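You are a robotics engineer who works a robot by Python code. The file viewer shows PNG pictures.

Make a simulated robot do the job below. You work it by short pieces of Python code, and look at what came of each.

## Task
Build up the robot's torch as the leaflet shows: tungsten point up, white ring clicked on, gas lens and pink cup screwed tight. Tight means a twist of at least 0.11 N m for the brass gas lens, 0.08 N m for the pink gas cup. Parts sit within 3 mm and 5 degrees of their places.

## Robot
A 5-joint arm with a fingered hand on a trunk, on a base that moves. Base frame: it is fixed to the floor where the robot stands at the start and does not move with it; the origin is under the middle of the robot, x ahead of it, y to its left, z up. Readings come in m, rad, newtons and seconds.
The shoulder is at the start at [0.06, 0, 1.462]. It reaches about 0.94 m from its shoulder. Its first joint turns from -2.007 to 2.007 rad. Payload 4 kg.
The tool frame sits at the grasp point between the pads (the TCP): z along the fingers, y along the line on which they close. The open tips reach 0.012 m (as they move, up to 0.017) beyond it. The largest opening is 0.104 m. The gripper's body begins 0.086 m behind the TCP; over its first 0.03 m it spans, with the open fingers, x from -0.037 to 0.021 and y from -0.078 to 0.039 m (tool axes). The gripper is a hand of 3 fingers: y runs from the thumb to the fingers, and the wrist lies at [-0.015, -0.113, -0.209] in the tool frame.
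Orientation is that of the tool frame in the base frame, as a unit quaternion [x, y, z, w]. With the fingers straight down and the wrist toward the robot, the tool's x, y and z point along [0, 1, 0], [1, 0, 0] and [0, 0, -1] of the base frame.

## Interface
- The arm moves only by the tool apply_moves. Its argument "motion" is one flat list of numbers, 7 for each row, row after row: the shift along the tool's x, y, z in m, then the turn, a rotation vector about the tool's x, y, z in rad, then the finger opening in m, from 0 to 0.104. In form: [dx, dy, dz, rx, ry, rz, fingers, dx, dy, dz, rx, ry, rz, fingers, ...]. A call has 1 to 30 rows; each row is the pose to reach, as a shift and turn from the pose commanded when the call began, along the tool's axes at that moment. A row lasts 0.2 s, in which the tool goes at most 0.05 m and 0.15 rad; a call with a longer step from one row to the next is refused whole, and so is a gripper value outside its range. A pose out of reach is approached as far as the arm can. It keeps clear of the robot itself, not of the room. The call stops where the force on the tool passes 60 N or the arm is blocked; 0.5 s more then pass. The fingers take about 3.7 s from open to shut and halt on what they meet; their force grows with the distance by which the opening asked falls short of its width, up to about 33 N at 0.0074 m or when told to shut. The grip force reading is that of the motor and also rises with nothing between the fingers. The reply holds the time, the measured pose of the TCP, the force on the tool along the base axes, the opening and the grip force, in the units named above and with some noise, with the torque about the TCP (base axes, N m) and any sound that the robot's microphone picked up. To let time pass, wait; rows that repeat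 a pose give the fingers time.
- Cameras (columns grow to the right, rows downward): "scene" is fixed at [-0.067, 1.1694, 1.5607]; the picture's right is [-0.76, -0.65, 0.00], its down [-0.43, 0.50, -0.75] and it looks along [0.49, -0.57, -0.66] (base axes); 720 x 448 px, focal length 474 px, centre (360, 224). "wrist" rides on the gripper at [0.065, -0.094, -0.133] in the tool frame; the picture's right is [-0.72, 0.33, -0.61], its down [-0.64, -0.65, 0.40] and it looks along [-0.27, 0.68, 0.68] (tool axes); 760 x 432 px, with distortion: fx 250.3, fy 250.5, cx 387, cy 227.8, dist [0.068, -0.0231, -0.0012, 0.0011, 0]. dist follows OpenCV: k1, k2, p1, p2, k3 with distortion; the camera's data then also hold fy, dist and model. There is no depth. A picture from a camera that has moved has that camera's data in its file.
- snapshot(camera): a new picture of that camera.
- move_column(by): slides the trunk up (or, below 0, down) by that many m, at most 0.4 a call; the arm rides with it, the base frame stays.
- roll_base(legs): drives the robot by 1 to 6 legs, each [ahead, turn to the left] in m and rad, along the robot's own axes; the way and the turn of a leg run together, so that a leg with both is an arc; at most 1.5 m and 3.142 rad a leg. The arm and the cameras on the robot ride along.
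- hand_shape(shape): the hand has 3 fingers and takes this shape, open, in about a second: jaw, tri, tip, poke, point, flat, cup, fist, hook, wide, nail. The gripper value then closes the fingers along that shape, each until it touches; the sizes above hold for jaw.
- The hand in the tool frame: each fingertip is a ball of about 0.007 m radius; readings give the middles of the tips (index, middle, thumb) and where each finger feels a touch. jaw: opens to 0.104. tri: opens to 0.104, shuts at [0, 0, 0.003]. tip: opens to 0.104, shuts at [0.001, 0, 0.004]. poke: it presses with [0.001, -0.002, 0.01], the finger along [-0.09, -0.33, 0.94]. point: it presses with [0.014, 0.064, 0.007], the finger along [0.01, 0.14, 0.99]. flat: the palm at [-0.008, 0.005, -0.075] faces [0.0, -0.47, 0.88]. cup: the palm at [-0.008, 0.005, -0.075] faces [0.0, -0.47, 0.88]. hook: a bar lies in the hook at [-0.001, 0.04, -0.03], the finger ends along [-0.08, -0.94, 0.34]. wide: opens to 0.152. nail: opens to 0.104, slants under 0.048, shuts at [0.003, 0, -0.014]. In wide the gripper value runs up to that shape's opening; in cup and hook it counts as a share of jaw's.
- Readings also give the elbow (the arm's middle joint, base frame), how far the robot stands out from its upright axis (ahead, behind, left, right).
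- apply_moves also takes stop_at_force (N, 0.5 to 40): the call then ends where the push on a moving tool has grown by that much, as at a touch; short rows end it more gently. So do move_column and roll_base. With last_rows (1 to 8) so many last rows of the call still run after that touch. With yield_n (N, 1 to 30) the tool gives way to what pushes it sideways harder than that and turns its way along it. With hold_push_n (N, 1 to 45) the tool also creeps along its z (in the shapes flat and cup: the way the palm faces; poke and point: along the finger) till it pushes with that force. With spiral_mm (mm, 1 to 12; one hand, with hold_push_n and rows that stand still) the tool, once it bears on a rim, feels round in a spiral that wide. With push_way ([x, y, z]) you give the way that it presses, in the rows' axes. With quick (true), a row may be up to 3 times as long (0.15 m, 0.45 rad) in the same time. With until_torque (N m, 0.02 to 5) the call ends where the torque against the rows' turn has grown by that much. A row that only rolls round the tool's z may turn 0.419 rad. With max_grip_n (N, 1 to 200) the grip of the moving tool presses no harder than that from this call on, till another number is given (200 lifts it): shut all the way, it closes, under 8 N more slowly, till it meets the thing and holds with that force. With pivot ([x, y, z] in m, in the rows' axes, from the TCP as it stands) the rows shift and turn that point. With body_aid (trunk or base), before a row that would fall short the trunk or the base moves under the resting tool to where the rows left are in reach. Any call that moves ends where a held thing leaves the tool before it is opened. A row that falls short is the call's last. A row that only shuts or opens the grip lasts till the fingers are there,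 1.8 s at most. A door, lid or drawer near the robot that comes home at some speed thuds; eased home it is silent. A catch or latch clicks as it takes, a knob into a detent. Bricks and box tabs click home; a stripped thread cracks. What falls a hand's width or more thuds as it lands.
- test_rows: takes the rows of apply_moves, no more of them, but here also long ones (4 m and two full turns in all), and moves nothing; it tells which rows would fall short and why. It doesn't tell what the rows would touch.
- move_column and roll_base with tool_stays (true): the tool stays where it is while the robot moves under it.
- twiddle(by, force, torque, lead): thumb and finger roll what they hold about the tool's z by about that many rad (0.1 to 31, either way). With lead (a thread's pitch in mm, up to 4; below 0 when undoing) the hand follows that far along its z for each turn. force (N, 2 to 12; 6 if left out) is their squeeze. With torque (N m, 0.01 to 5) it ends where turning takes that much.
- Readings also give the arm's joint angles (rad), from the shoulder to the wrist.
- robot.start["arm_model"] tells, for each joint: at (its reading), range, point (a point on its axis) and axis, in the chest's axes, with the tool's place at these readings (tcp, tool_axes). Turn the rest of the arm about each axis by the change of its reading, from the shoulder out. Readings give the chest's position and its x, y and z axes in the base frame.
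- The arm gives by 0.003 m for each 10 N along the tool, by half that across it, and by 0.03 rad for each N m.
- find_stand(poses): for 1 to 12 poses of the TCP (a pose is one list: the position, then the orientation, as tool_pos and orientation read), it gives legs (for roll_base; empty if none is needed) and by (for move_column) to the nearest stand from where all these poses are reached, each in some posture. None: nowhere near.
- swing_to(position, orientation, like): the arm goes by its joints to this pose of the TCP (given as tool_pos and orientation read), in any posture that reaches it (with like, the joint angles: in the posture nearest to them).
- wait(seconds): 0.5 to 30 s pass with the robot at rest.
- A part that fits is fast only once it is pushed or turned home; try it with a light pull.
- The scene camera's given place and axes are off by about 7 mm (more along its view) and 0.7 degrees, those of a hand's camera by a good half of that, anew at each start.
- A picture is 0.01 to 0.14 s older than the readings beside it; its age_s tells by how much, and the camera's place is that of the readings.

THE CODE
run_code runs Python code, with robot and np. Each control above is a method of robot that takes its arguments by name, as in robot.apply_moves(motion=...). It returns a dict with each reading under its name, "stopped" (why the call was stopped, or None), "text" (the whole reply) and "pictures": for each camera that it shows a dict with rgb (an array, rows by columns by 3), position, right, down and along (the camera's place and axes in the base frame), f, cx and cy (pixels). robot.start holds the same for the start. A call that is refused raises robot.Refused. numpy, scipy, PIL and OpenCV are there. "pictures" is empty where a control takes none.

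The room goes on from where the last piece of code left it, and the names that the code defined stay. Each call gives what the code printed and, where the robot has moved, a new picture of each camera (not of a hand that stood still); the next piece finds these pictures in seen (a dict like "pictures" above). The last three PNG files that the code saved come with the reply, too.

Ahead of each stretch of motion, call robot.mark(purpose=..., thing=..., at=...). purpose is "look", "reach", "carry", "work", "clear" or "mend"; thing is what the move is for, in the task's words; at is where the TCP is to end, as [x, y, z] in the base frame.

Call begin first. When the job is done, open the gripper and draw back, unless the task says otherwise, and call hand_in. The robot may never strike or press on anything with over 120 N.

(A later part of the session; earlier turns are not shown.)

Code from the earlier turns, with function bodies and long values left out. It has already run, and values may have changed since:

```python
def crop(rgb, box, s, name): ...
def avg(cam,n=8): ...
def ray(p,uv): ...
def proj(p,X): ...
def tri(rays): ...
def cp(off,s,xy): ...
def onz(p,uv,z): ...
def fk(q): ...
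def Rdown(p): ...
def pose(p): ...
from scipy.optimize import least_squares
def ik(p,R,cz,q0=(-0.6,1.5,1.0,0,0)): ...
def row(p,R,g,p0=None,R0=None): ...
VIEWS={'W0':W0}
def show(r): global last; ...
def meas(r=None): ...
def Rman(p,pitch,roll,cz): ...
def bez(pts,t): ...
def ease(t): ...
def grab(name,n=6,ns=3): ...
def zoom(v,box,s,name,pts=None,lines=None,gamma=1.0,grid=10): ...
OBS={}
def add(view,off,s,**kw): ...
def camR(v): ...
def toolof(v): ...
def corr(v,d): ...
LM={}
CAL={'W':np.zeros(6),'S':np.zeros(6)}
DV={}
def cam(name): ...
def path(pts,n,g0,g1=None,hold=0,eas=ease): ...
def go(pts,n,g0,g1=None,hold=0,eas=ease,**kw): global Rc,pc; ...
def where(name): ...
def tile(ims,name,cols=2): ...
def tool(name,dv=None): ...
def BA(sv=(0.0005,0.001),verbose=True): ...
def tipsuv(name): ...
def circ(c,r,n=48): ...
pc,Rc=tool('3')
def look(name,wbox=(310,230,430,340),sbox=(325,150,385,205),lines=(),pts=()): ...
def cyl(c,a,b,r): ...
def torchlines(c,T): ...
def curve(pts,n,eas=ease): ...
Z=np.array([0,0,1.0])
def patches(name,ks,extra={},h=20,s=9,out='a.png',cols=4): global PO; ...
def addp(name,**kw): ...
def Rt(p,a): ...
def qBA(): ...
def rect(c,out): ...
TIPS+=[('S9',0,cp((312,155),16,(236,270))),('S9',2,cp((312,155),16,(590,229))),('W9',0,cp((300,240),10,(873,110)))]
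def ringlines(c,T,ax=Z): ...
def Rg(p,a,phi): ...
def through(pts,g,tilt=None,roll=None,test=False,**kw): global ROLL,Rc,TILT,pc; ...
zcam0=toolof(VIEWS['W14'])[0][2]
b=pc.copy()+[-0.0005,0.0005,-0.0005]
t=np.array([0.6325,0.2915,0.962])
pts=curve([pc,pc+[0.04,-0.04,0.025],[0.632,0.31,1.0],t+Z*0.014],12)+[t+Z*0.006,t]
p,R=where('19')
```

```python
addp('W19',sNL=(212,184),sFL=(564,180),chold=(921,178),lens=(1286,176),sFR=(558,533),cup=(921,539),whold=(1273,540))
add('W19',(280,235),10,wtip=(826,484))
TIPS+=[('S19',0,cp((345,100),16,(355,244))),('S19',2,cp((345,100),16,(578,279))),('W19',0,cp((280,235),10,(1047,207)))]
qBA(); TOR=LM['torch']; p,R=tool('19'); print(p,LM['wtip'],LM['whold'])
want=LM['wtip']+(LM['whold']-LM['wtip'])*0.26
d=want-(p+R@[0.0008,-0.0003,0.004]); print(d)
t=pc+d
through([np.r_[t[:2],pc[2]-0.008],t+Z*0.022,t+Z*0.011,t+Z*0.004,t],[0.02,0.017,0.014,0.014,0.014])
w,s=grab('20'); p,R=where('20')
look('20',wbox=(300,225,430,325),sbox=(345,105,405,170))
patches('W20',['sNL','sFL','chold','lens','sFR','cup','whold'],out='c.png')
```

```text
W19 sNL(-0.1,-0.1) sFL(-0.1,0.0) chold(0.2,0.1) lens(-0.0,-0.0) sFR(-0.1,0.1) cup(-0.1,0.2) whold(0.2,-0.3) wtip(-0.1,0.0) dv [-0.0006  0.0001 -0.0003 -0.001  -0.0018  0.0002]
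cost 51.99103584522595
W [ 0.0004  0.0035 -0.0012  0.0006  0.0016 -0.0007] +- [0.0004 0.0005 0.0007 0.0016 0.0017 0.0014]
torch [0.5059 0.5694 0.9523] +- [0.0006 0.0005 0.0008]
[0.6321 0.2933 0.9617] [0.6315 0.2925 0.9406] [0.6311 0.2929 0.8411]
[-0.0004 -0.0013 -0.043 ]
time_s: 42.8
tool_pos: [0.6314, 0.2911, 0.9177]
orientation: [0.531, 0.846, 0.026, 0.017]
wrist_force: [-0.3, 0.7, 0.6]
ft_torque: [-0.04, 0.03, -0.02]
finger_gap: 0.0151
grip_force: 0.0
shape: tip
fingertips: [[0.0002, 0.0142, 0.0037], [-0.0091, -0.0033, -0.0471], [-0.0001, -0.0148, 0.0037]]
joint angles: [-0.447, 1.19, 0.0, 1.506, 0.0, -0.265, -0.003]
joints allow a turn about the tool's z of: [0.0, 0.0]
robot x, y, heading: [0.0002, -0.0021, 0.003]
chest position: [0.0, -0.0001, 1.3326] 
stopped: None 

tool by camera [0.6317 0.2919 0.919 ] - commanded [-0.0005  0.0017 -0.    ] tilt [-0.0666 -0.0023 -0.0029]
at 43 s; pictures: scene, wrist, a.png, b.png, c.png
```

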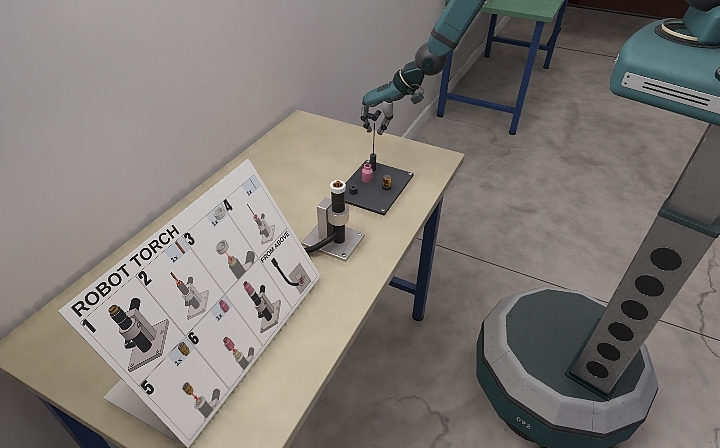

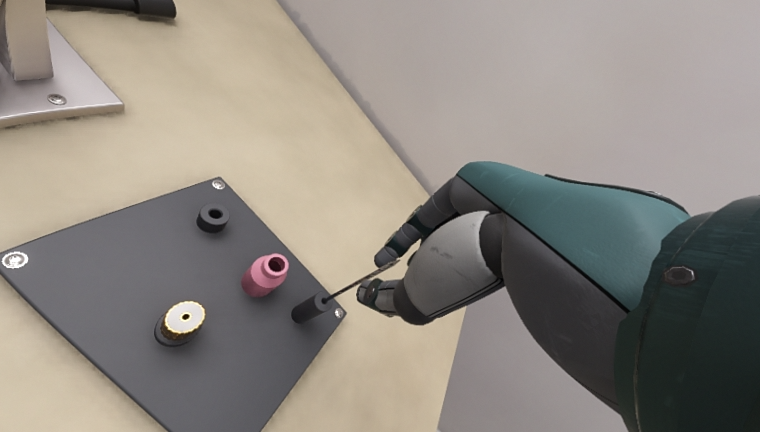

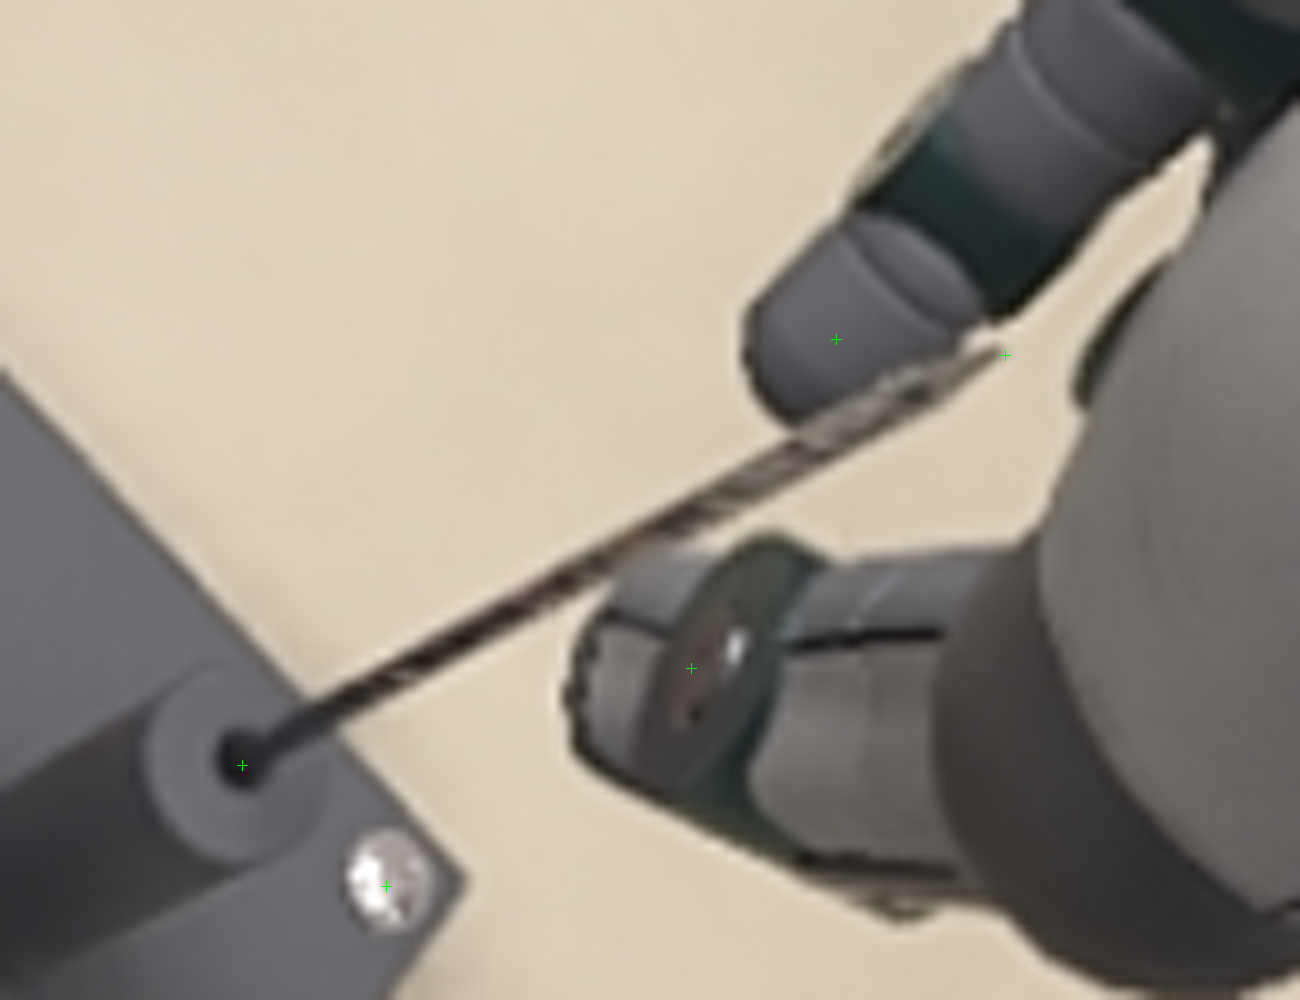

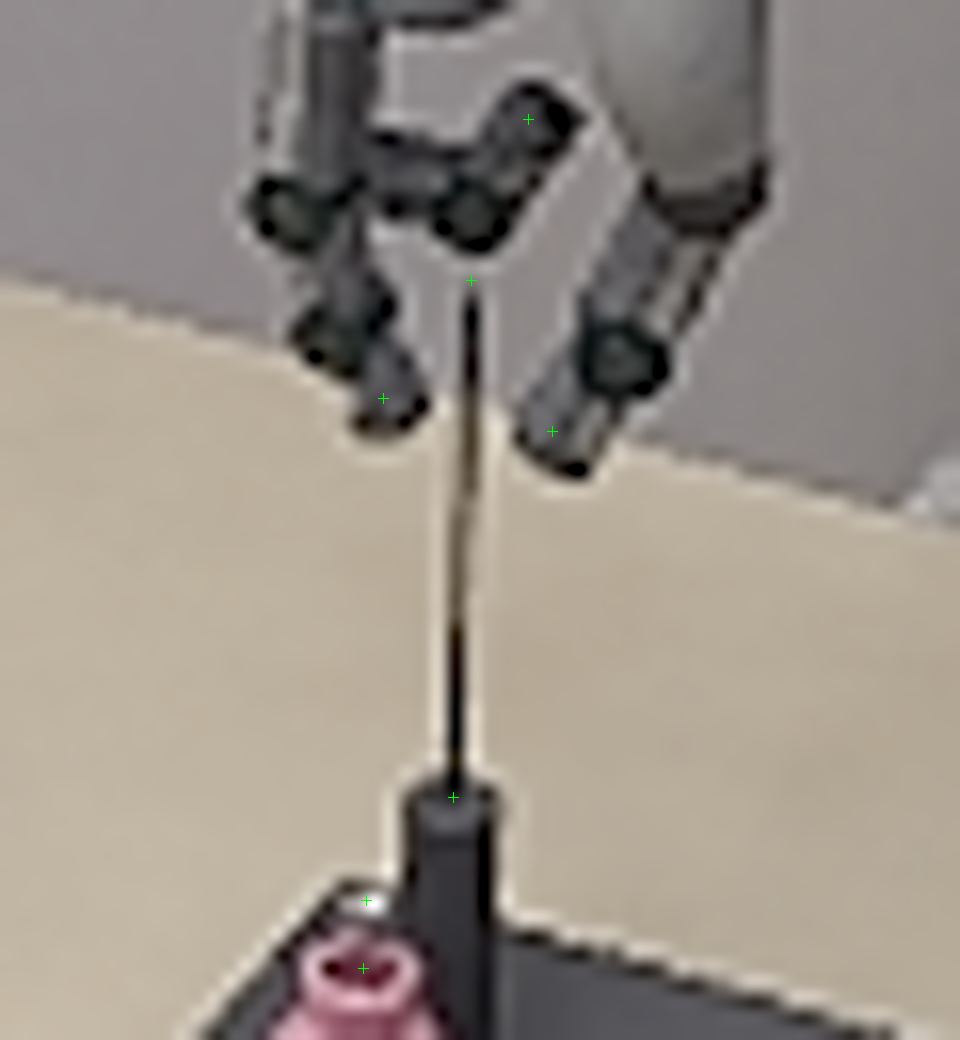

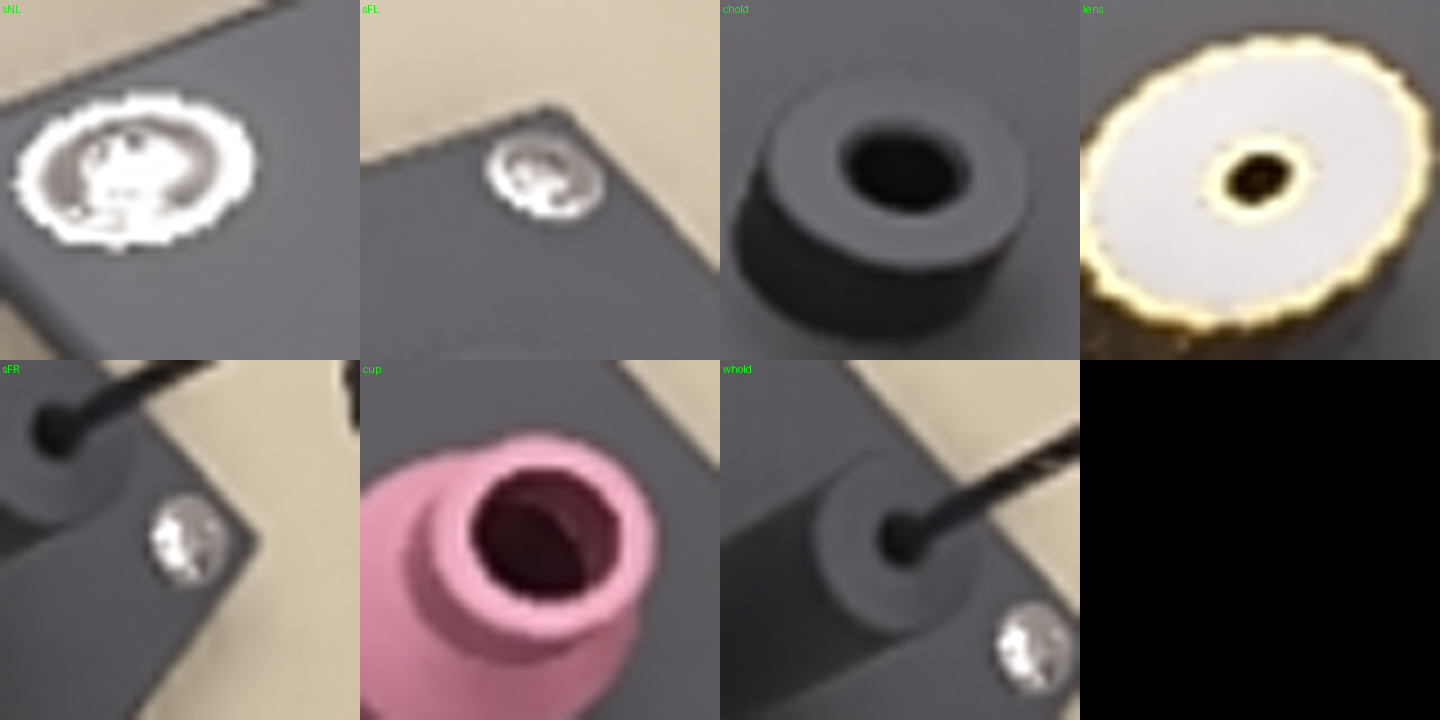

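```python
addp('W20',sNL=(136,170),sFL=(545,176),chold=(904,171),lens=(1258,178),sFR=(188,541),cup=(546,535),whold=(902,539))
add('W20',(300,225),10,wtip=(1003,349))
through([pc,pc,pc],0.0,max_grip_n=7)
w,s=grab('21'); p,R=where('21')
look('21',wbox=(300,225,430,325),sbox=(345,105,405,170))
```

```text
time_s: 44.8
tool_pos: [0.6347, 0.2911, 0.918]
orientation: [0.532, 0.846, 0.028, 0.018]
wrist_force: [5.3, 0.0, 0.3]
mean force: [1.51, -0.04, -0.03]
ft_torque: [0.01, 0.0, -0.06]
finger_gap: 0.0
grip_force: 6.7
shape: tip
fingertips: [[0.0017, 0.0012, 0.0025], [-0.0089, -0.005, -0.0563], [-0.0038, -0.0049, 0.0016]]
touch: [[0.0056, -0.0012, -0.013], -, -]
joint angles: [-0.447, 1.192, 0.0, 1.503, 0.0, -0.265, -0.003]
joints allow a turn about the tool's z of: [0.0, 0.0]
robot x, y, heading: [0.0003, -0.0021, 0.003]
chest position: [0.0013, -0.0, 1.3307] 
stopped: None 

tool by camera [0.6329 0.2918 0.9185] - commanded [ 0.0008  0.0016 -0.0005] tilt [-0.0682 -0.002  -0.003 ]
at 45 s; pictures: scene, wrist, a.png, b.png
```

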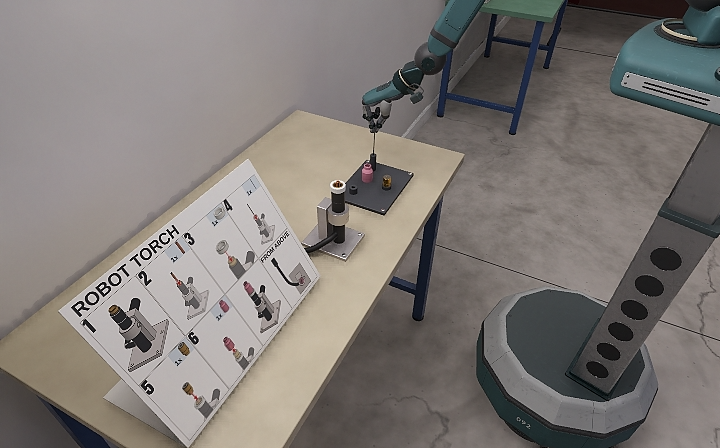

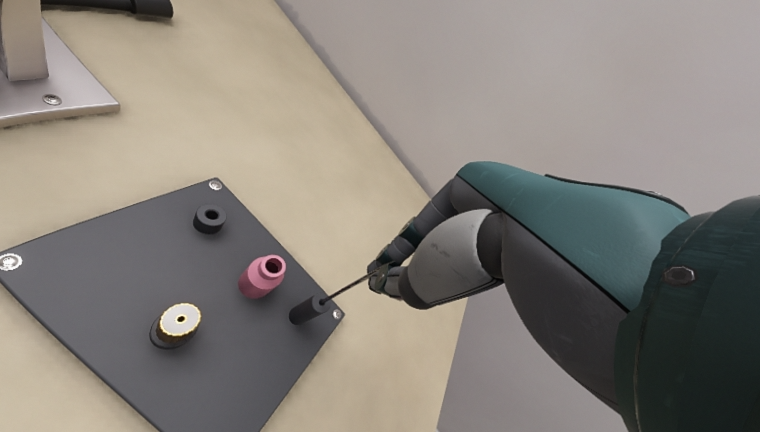

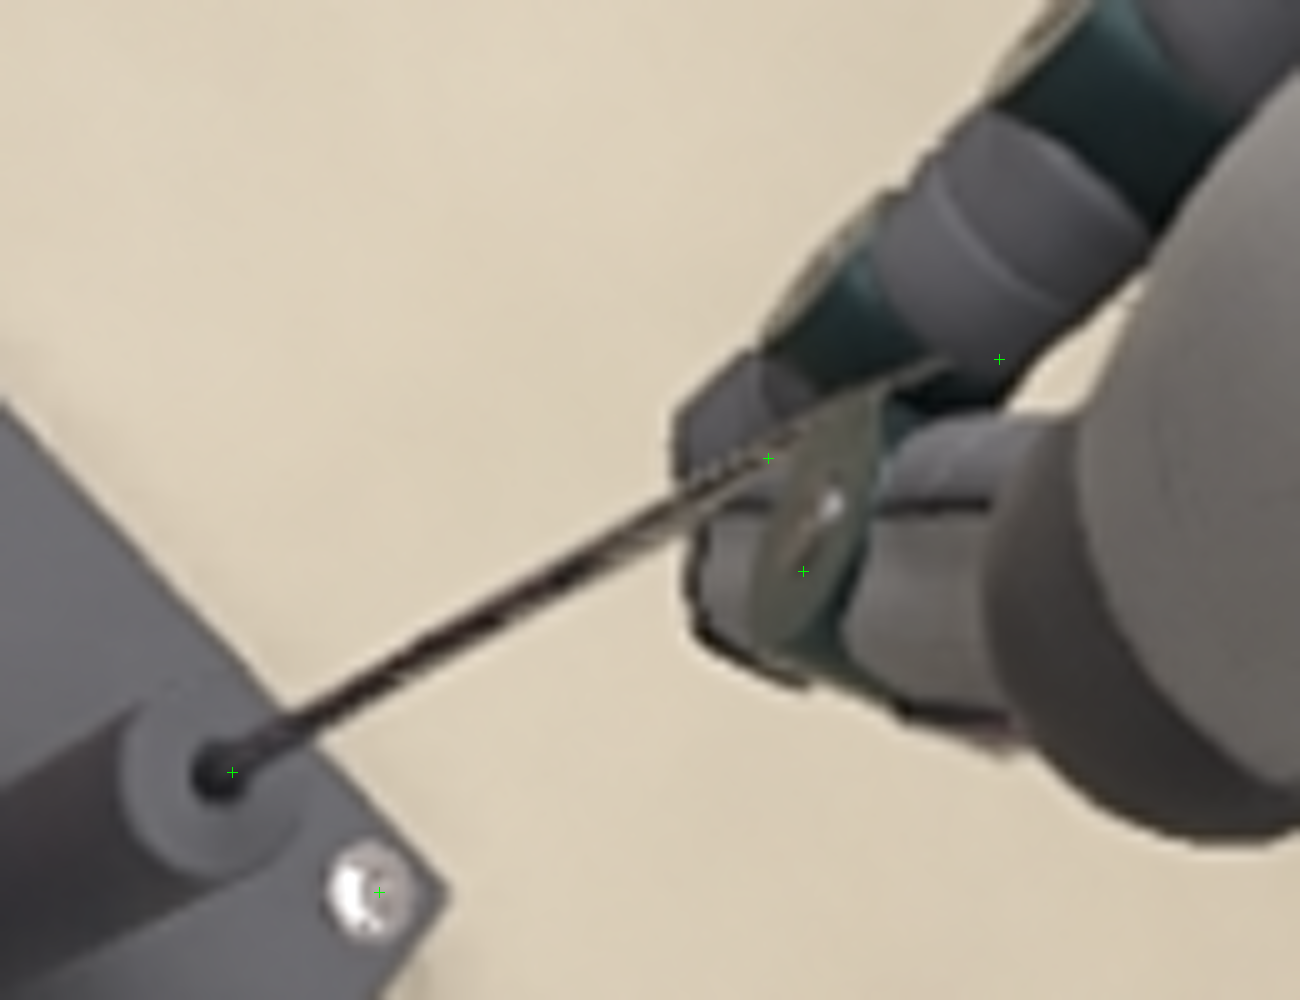

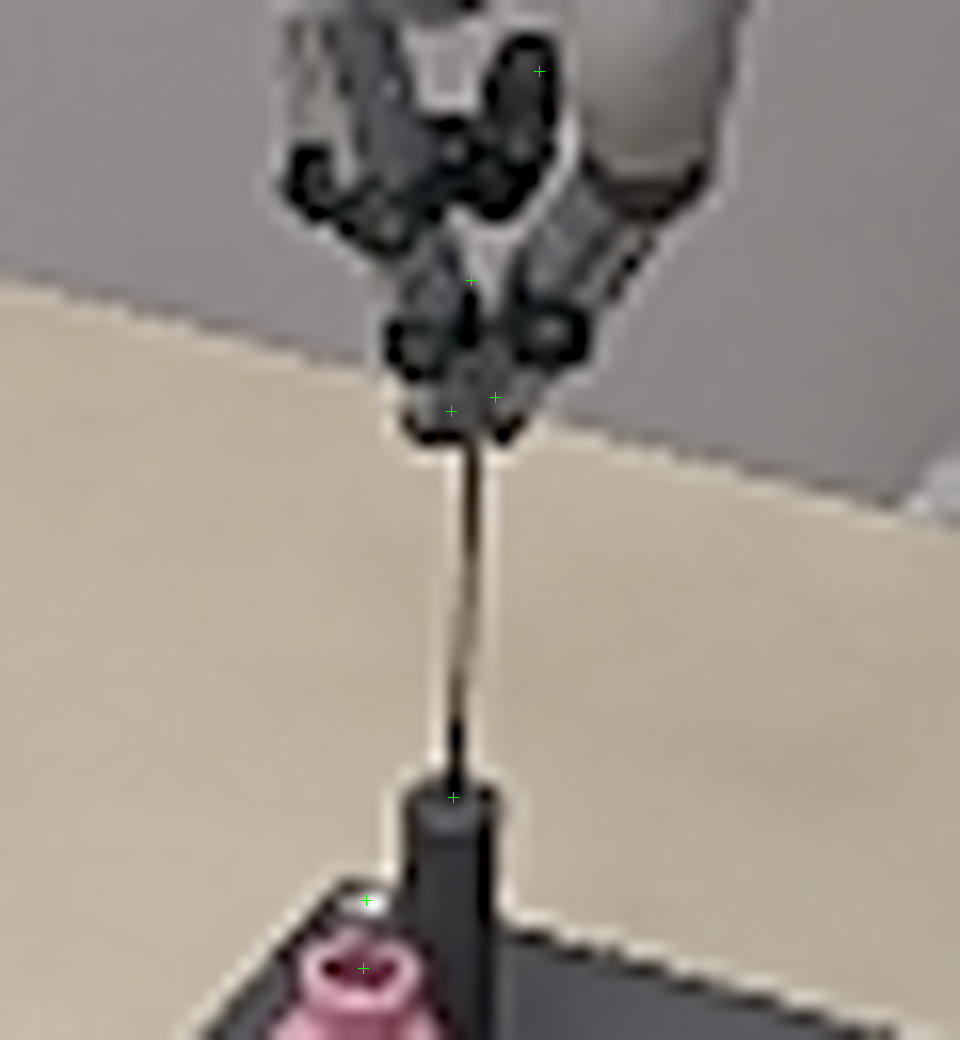

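```python
robot.mark(purpose='mend',thing='tungsten',at=[0.631,0.293,0.9185])
t=pc+Rdown(pc)@[0.0009,0,0]
through([t,t],0.012,tilt=-0.04)
w,s=grab('22'); p,R=where('22')
look('22',wbox=(300,225,430,325),sbox=(345,105,405,170))
patches('W22',['sNL','sFL','chold','lens','sFR','cup','whold'],out='c.png')
```

```text
time_s: 46.3
tool_pos: [0.6298, 0.2929, 0.9173]
orientation: [0.532, 0.846, 0.019, 0.012]
wrist_force: [-0.7, 0.2, -0.8]
ft_torque: [0.02, 0.02, 0.03]
finger_gap: 0.0178
grip_force: 0.0
shape: tip
fingertips: [[0.0016, 0.0159, 0.0046], [-0.0092, -0.0047, -0.0481], [-0.0008, -0.0164, 0.0016]]
joint angles: [-0.449, 1.19, 0.0, 1.499, 0.0, -0.239, 0.0]
joints allow a turn about the tool's z of: [0.0, 0.0]
robot x, y, heading: [0.0002, -0.0021, 0.003]
chest position: [0.0006, -0.0008, 1.3328] 
stopped: None 

tool by camera [0.6302 0.2915 0.9178] - commanded [-0.0015  0.0005 -0.0012] tilt [-0.0481  0.0015 -0.0021]
at 46 s; pictures: scene, wrist, a.png, b.png, c.png
```

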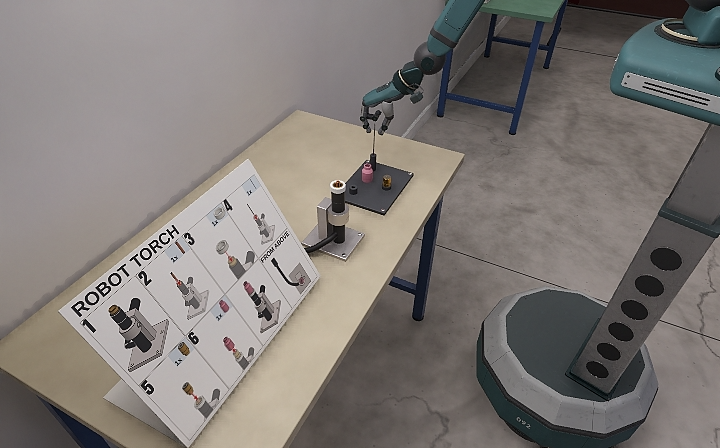

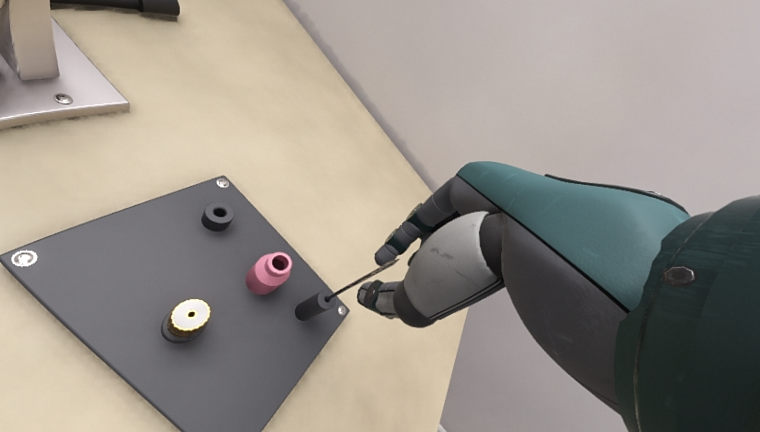

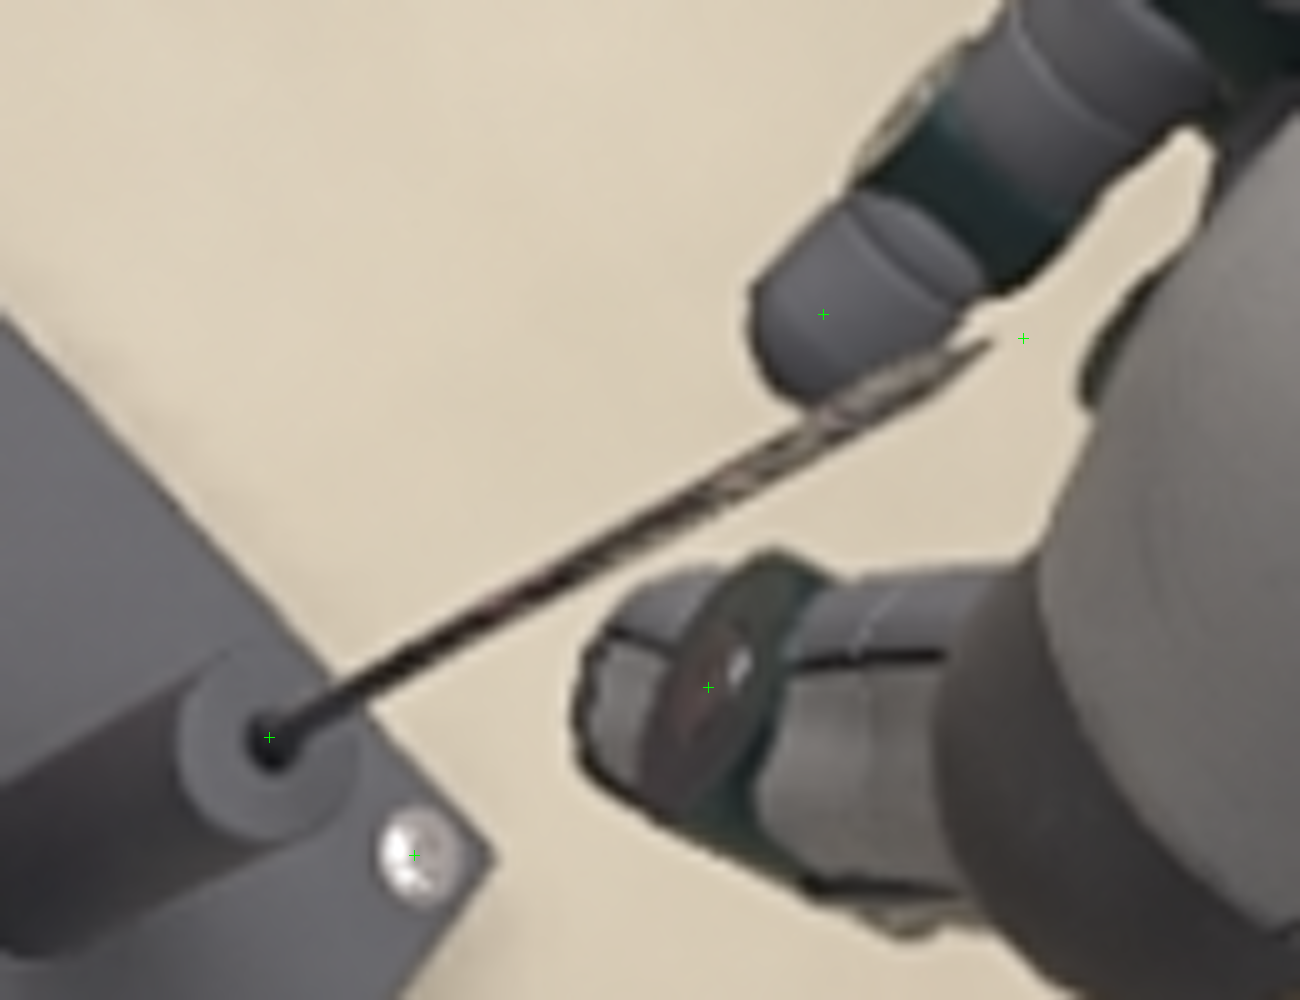

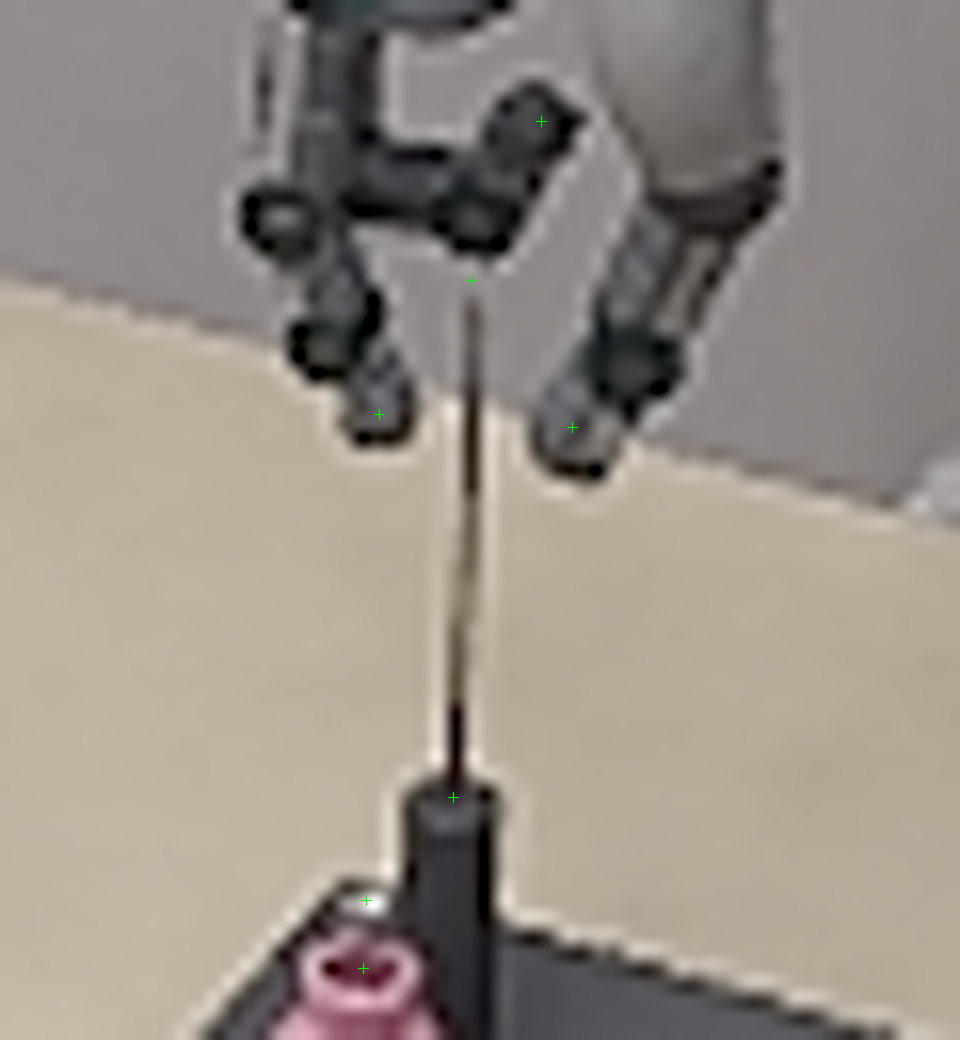

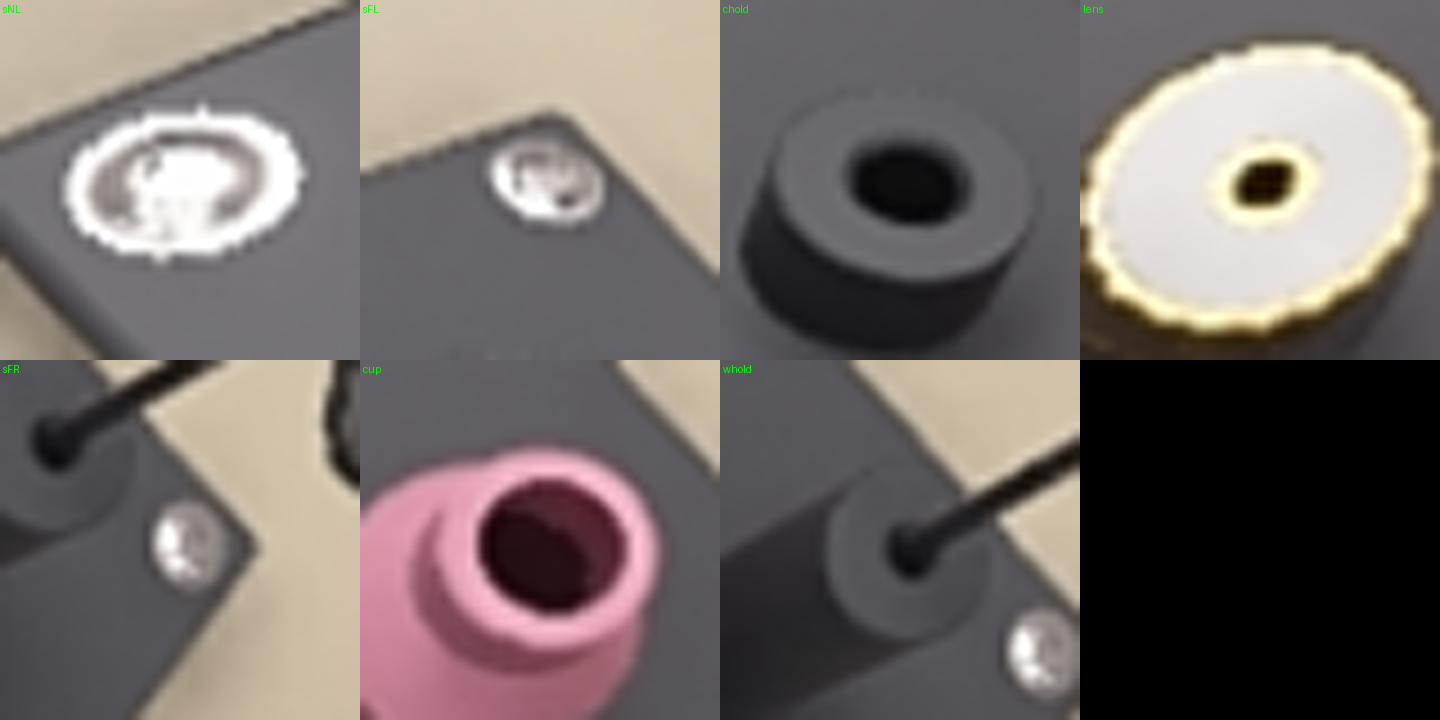

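```python
addp('W22',sNL=(183,184),sFL=(547,183),chold=(907,184),lens=(1265,184),sFR=(189,546),cup=(551,545),whold=(912,549))
qBA(); TOR=LM['torch']
from scipy.ndimage import map_coordinates
def centreline(c,a,b,n=25,hw=4):
    g=c['rgb'].mean(2); a=np.array(a,float);b=np.array(b,float); d=(b-a)/np.linalg.norm(b-a); nr=np.array([-d[1],d[0]]); out=[]
    s=np.linspace(-hw,hw,8*hw+1)
    for q in np.linspace(a,b,n):
        for it in range(3):
            v=np.mean([map_coordinates(g,[(q+d*k+s[:,None]*nr)[:,1]-0.5,(q+d*k+s[:,None]*nr)[:,0]-0.5],order=1) for k in (-0.7,0,0.7)],0)
            bg=np.linspace(v[:3].mean(),v[-3:].mean(),len(s)); w=np.clip(bg-v,0,None); w=np.minimum(w,0.6*w.max()); w=np.clip(w-0.15*w.max(),0,None)
            q=q+nr*(w@s)/(w.sum()+1e-9)
        out.append(q)
    return np.array(out)
def fitrod(obs,z0,z1,x0):
    rs=[ray(c,uv) +(wt,) for c,pts,wt in obs for uv in pts]
    def f(x):
        A=np.r_[x[:2],z0];B=np.r_[x[2:],z1];u=(B-A)/np.linalg.norm(B-A)
        return [ (A-o)@np.cross(d,u)/np.linalg.norm(np.cross(d,u))*1000*wt for o,d,wt in rs]
    s=least_squares(f,np.r_[x0[:2],x0[:2]],loss='soft_l1',f_scale=0.3,x_scale=0.001)
    print('rms mm',np.sqrt(np.mean(s.fun**2)))
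    return np.r_[s.x[:2],z0],np.r_[s.x[2:],z1]
for n,a,b in (('20',(340,700),(760,478)),('22',(380,677),(770,457))):
    cw,cs=cam('W'+n),cam('S'+n); p,R=tool(n)
    lw=centreline(cw,cp((300,225),10,a),cp((300,225),10,b),hw=3); ls=centreline(cs,(374.5,126),(373.5,151),hw=3)
    A,B=fitrod([(cw,lw,1),(cs,ls,1)],p[2]-0.004,0.841,p)
    print(n,'pinch',R.T@(A-p),'holder',B-LM['whold'],p)
```

```text
W22 sNL(0.0,0.0) sFL(-0.0,-0.1) chold(0.0,0.1) lens(-0.1,-0.1) sFR(-0.0,-0.0) cup(-0.0,0.2) whold(0.1,-0.1) dv [-0.0004  0.      0.0004  0.     -0.0002 -0.    ]
cost 56.317243547653625
W [ 0.0003  0.0035 -0.0012  0.0007  0.0019 -0.001 ] +- [0.0004 0.0005 0.0007 0.0015 0.0016 0.0014]
torch [0.5059 0.5694 0.9524] +- [0.0006 0.0005 0.0008]
rms mm 0.2882227303320274
20 pinch [ 0.0017 -0.0005  0.004 ] holder [ 0.0007 -0.0001 -0.0002] [0.6318 0.2914 0.9185]
rms mm 0.22357730431045303
22 pinch [ 0.0021 -0.0002  0.004 ] holder [-0.0001  0.0002 -0.0002] [0.6302 0.2917 0.9173]
at 46 s; pictures: none, as the robot has not moved
```

```python
t=pc+Rdown(pc)@[0.0019,0.0002,0]+Z*0.0005
through([t,t],0.007)
w,s=grab('23'); p,R=where('23')
look('23',wbox=(300,225,430,325),sbox=(345,105,405,170))
def track(name,ref,ks,h=9):
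    c,c0=cam(name),cam(ref); g=c['rgb'].mean(2).astype(np.float32); g0=c0['rgb'].mean(2).astype(np.float32); out={}
    for k in ks:
        if k not in OBS[ref]: continue
        X=LM[k]; uv=proj(c,X)[0]; X0=onz(c0,OBS[ref][k],X[2])
        sc=np.linalg.norm(X-c['position'])/c['f']
        gx,gy=np.meshgrid(np.linspace(-h,h,4*h+1)*sc,np.linspace(-h,h,4*h+1)*sc); m=np.hypot(gx,gy)<=h*sc; D=np.stack([gx[m],gy[m],0*gx[m]],1)
        u0=proj(c0,X0+D)-0.5; u1=proj(c,X+D)-0.5
        if u1.min()<2 or u1[:,1].max()>429 or u0.min()<0: continue
        T=map_coordinates(g0,[u0[:,1],u0[:,0]],order=1); T=(T-T.mean())/T.std()
        def f(d):
            v=map_coordinates(g,[u1[:,1]+d[1],u1[:,0]+d[0]],order=1); return (v-v.mean())/v.std()-T
        best=min(((np.mean(f((a,b))**2),(a,b)) for a in np.arange(-4,4.1,0.5) for b in np.arange(-4,4.1,0.5)))[1]
        e,best=min(((np.mean(f((best[0]+a,best[1]+b))**2),(best[0]+a,best[1]+b)) for a in np.arange(-.5,.51,0.1) for b in np.arange(-.5,.51,0.1)))
        if e<0.35: out[k]=tuple(uv+best)
    OBS.setdefault(name,{}).update(out); return list(out)
def pnp(name,sv=(0.0008,0.002)):
    kk=[k for k in OBS[name] if k in LM]
    def f(d): return np.r_[d/([sv[0]]*3+[sv[1]]*3),(proj(corr(VIEWS[name],CAL['W']+d),np.array([LM[k] for k in kk]))-np.array([OBS[name][k] for k in kk])).ravel()/0.25]
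    s=least_squares(f,np.zeros(6),x_scale=0.001); DV[name]=s.x; print('pnp',kk,s.x,'res px',np.abs(s.fun[6:]).max()*0.25)
track('W23','W22',['sNL','sFL','chold','lens','sFR','cup','whold']); pnp('W23')
n='23'; cw,cs=cam('W'+n),cam('S'+n); p,R=tool(n)
lw=centreline(cw,proj(cw,A+(B-A)*0.8)[0],proj(cw,A+(B-A)*0.25)[0],hw=3); ls=centreline(cs,(374.3,136),(373.5,151),hw=3)
A2,B2=fitrod([(cw,lw,1),(cs,ls,1)],p[2]-0.004,0.841,p); print('old line',R.T@(A-p),'new fit',R.T@(A2-p),B2-LM['whold'])
```

```text
time_s: 47.2
tool_pos: [0.6312, 0.2942, 0.9194]
orientation: [0.531, 0.847, 0.02, 0.011]
wrist_force: [0.5, 0.4, -0.4]
ft_torque: [0.02, 0.01, -0.02]
finger_gap: 0.0125
grip_force: 4.3
shape: tip
fingertips: [[0.0026, 0.0063, 0.0022], [-0.0088, -0.0043, -0.0502], [0.0008, -0.0095, 0.0005]]
touch: [[0.0015, 0.001, 0.0022], -, [0.0, -0.0019, 0.0012]]
joint angles: [-0.452, 1.189, 0.0, 1.496, 0.0, -0.236, 0.003]
joints allow a turn about the tool's z of: [0.0, 0.0]
robot x, y, heading: [0.0002, -0.0021, 0.003]
chest position: [0.0005, -0.0007, 1.3328] 
stopped: None 

tool by camera [0.6317 0.2939 0.9194] - commanded [ 0.0006  0.0011 -0.0001] tilt [-0.047   0.0016 -0.0003]
pnp ['sFL', 'chold', 'lens', 'sFR', 'cup', 'whold'] [-0.0009  0.0005 -0.0003  0.0001 -0.001   0.001 ] res px 0.1917853506217284
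rms mm 0.16755532716213253
old line [ 0.0002 -0.0016  0.0053] new fit [ 0.0005 -0.0015  0.0039] [ 0.0008 -0.0002 -0.0002]
at 47 s; pictures: scene, wrist, a.png, b.png
```

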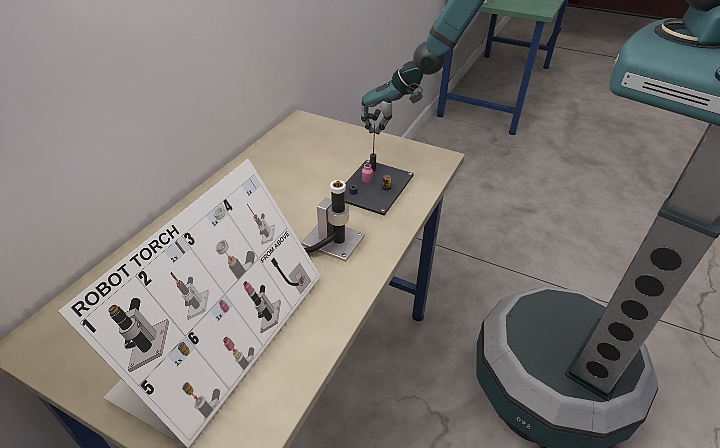

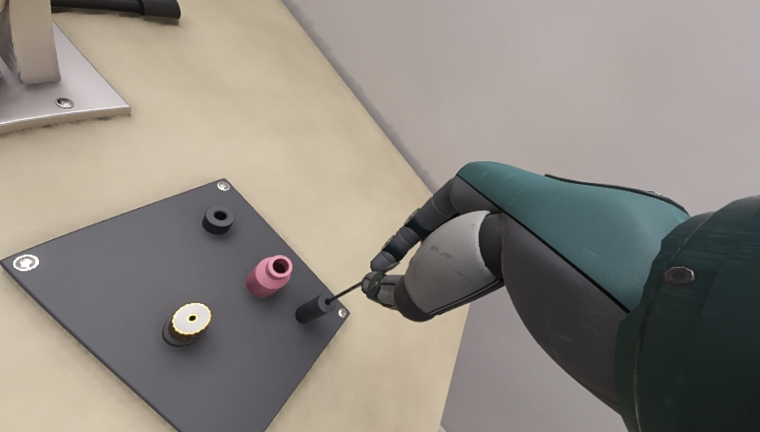

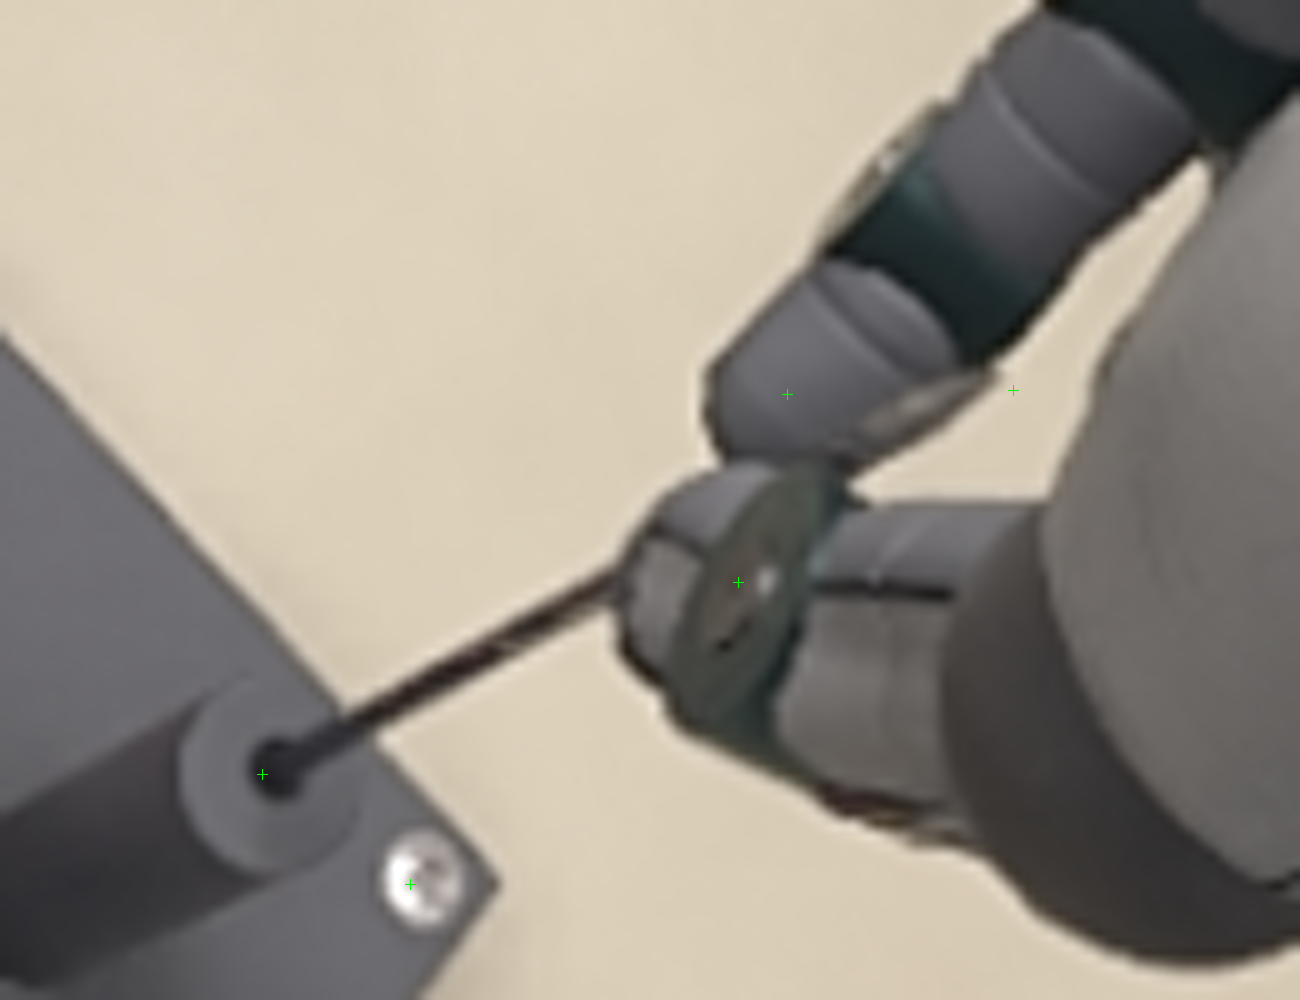

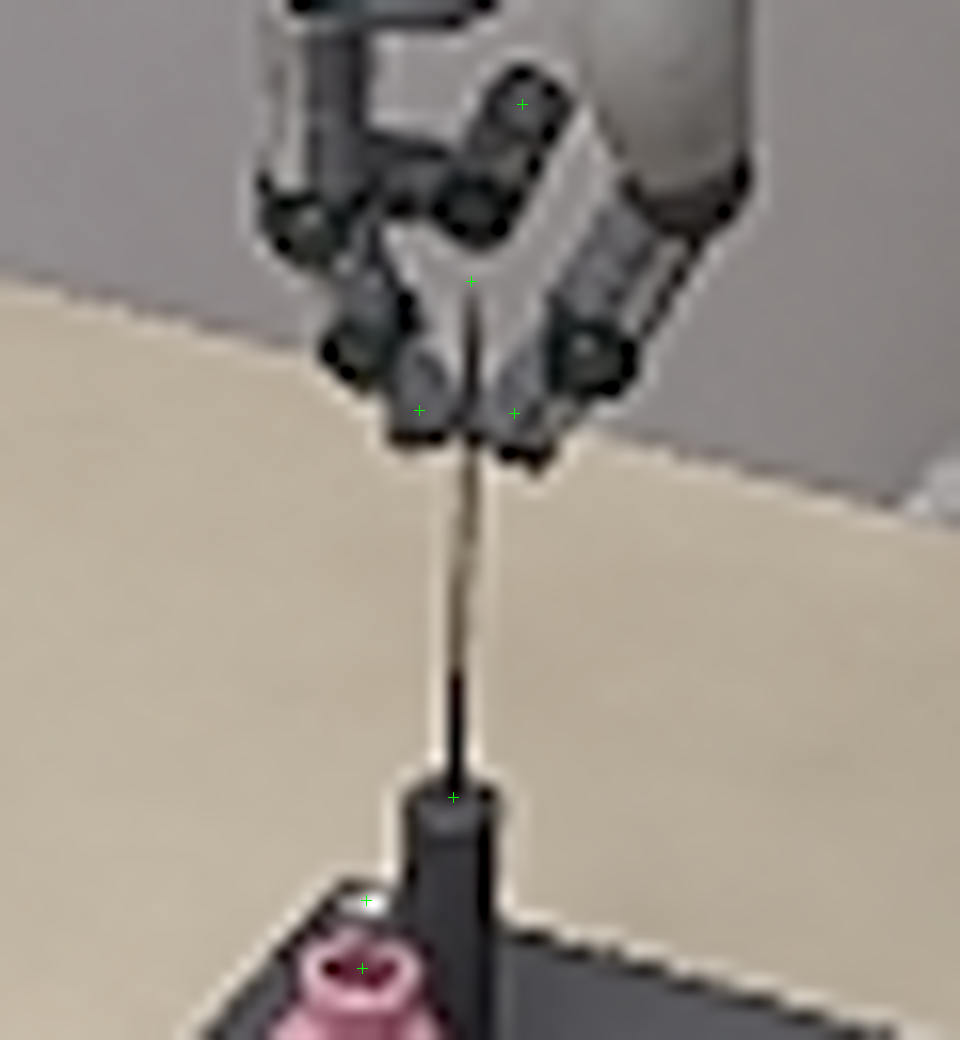

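```python
show(robot.wait(seconds=0.6))
w,s=grab('24'); p,R=where('24')
look('24',wbox=(300,225,430,325),sbox=(345,105,405,170))
```

```text
time_s: 47.8
tool_pos: [0.631, 0.2945, 0.9193]
orientation: [0.531, 0.847, 0.02, 0.011]
wrist_force: [0.9, -0.4, 0.0]
mean force: [-0.19, 0.45, -0.01]
ft_torque: [-0.02, 0.02, 0.01]
finger_gap: 0.0087
grip_force: 2.5
shape: tip
fingertips: [[0.0019, 0.0046, 0.0029], [-0.0089, -0.0047, -0.0486], [0.0011, -0.0086, 0.0015]]
joint angles: [-0.452, 1.19, 0.0, 1.496, 0.0, -0.236, 0.003]
robot x, y, heading: [0.0002, -0.0021, 0.003]
chest position: [0.0004, -0.0005, 1.3328] 
stopped: None 

tool by camera [0.6315 0.2941 0.9193] - commanded [ 0.0004  0.0013 -0.0002] tilt [-0.047   0.0015 -0.0001]
at 48 s; pictures: scene, wrist, a.png, b.png
```

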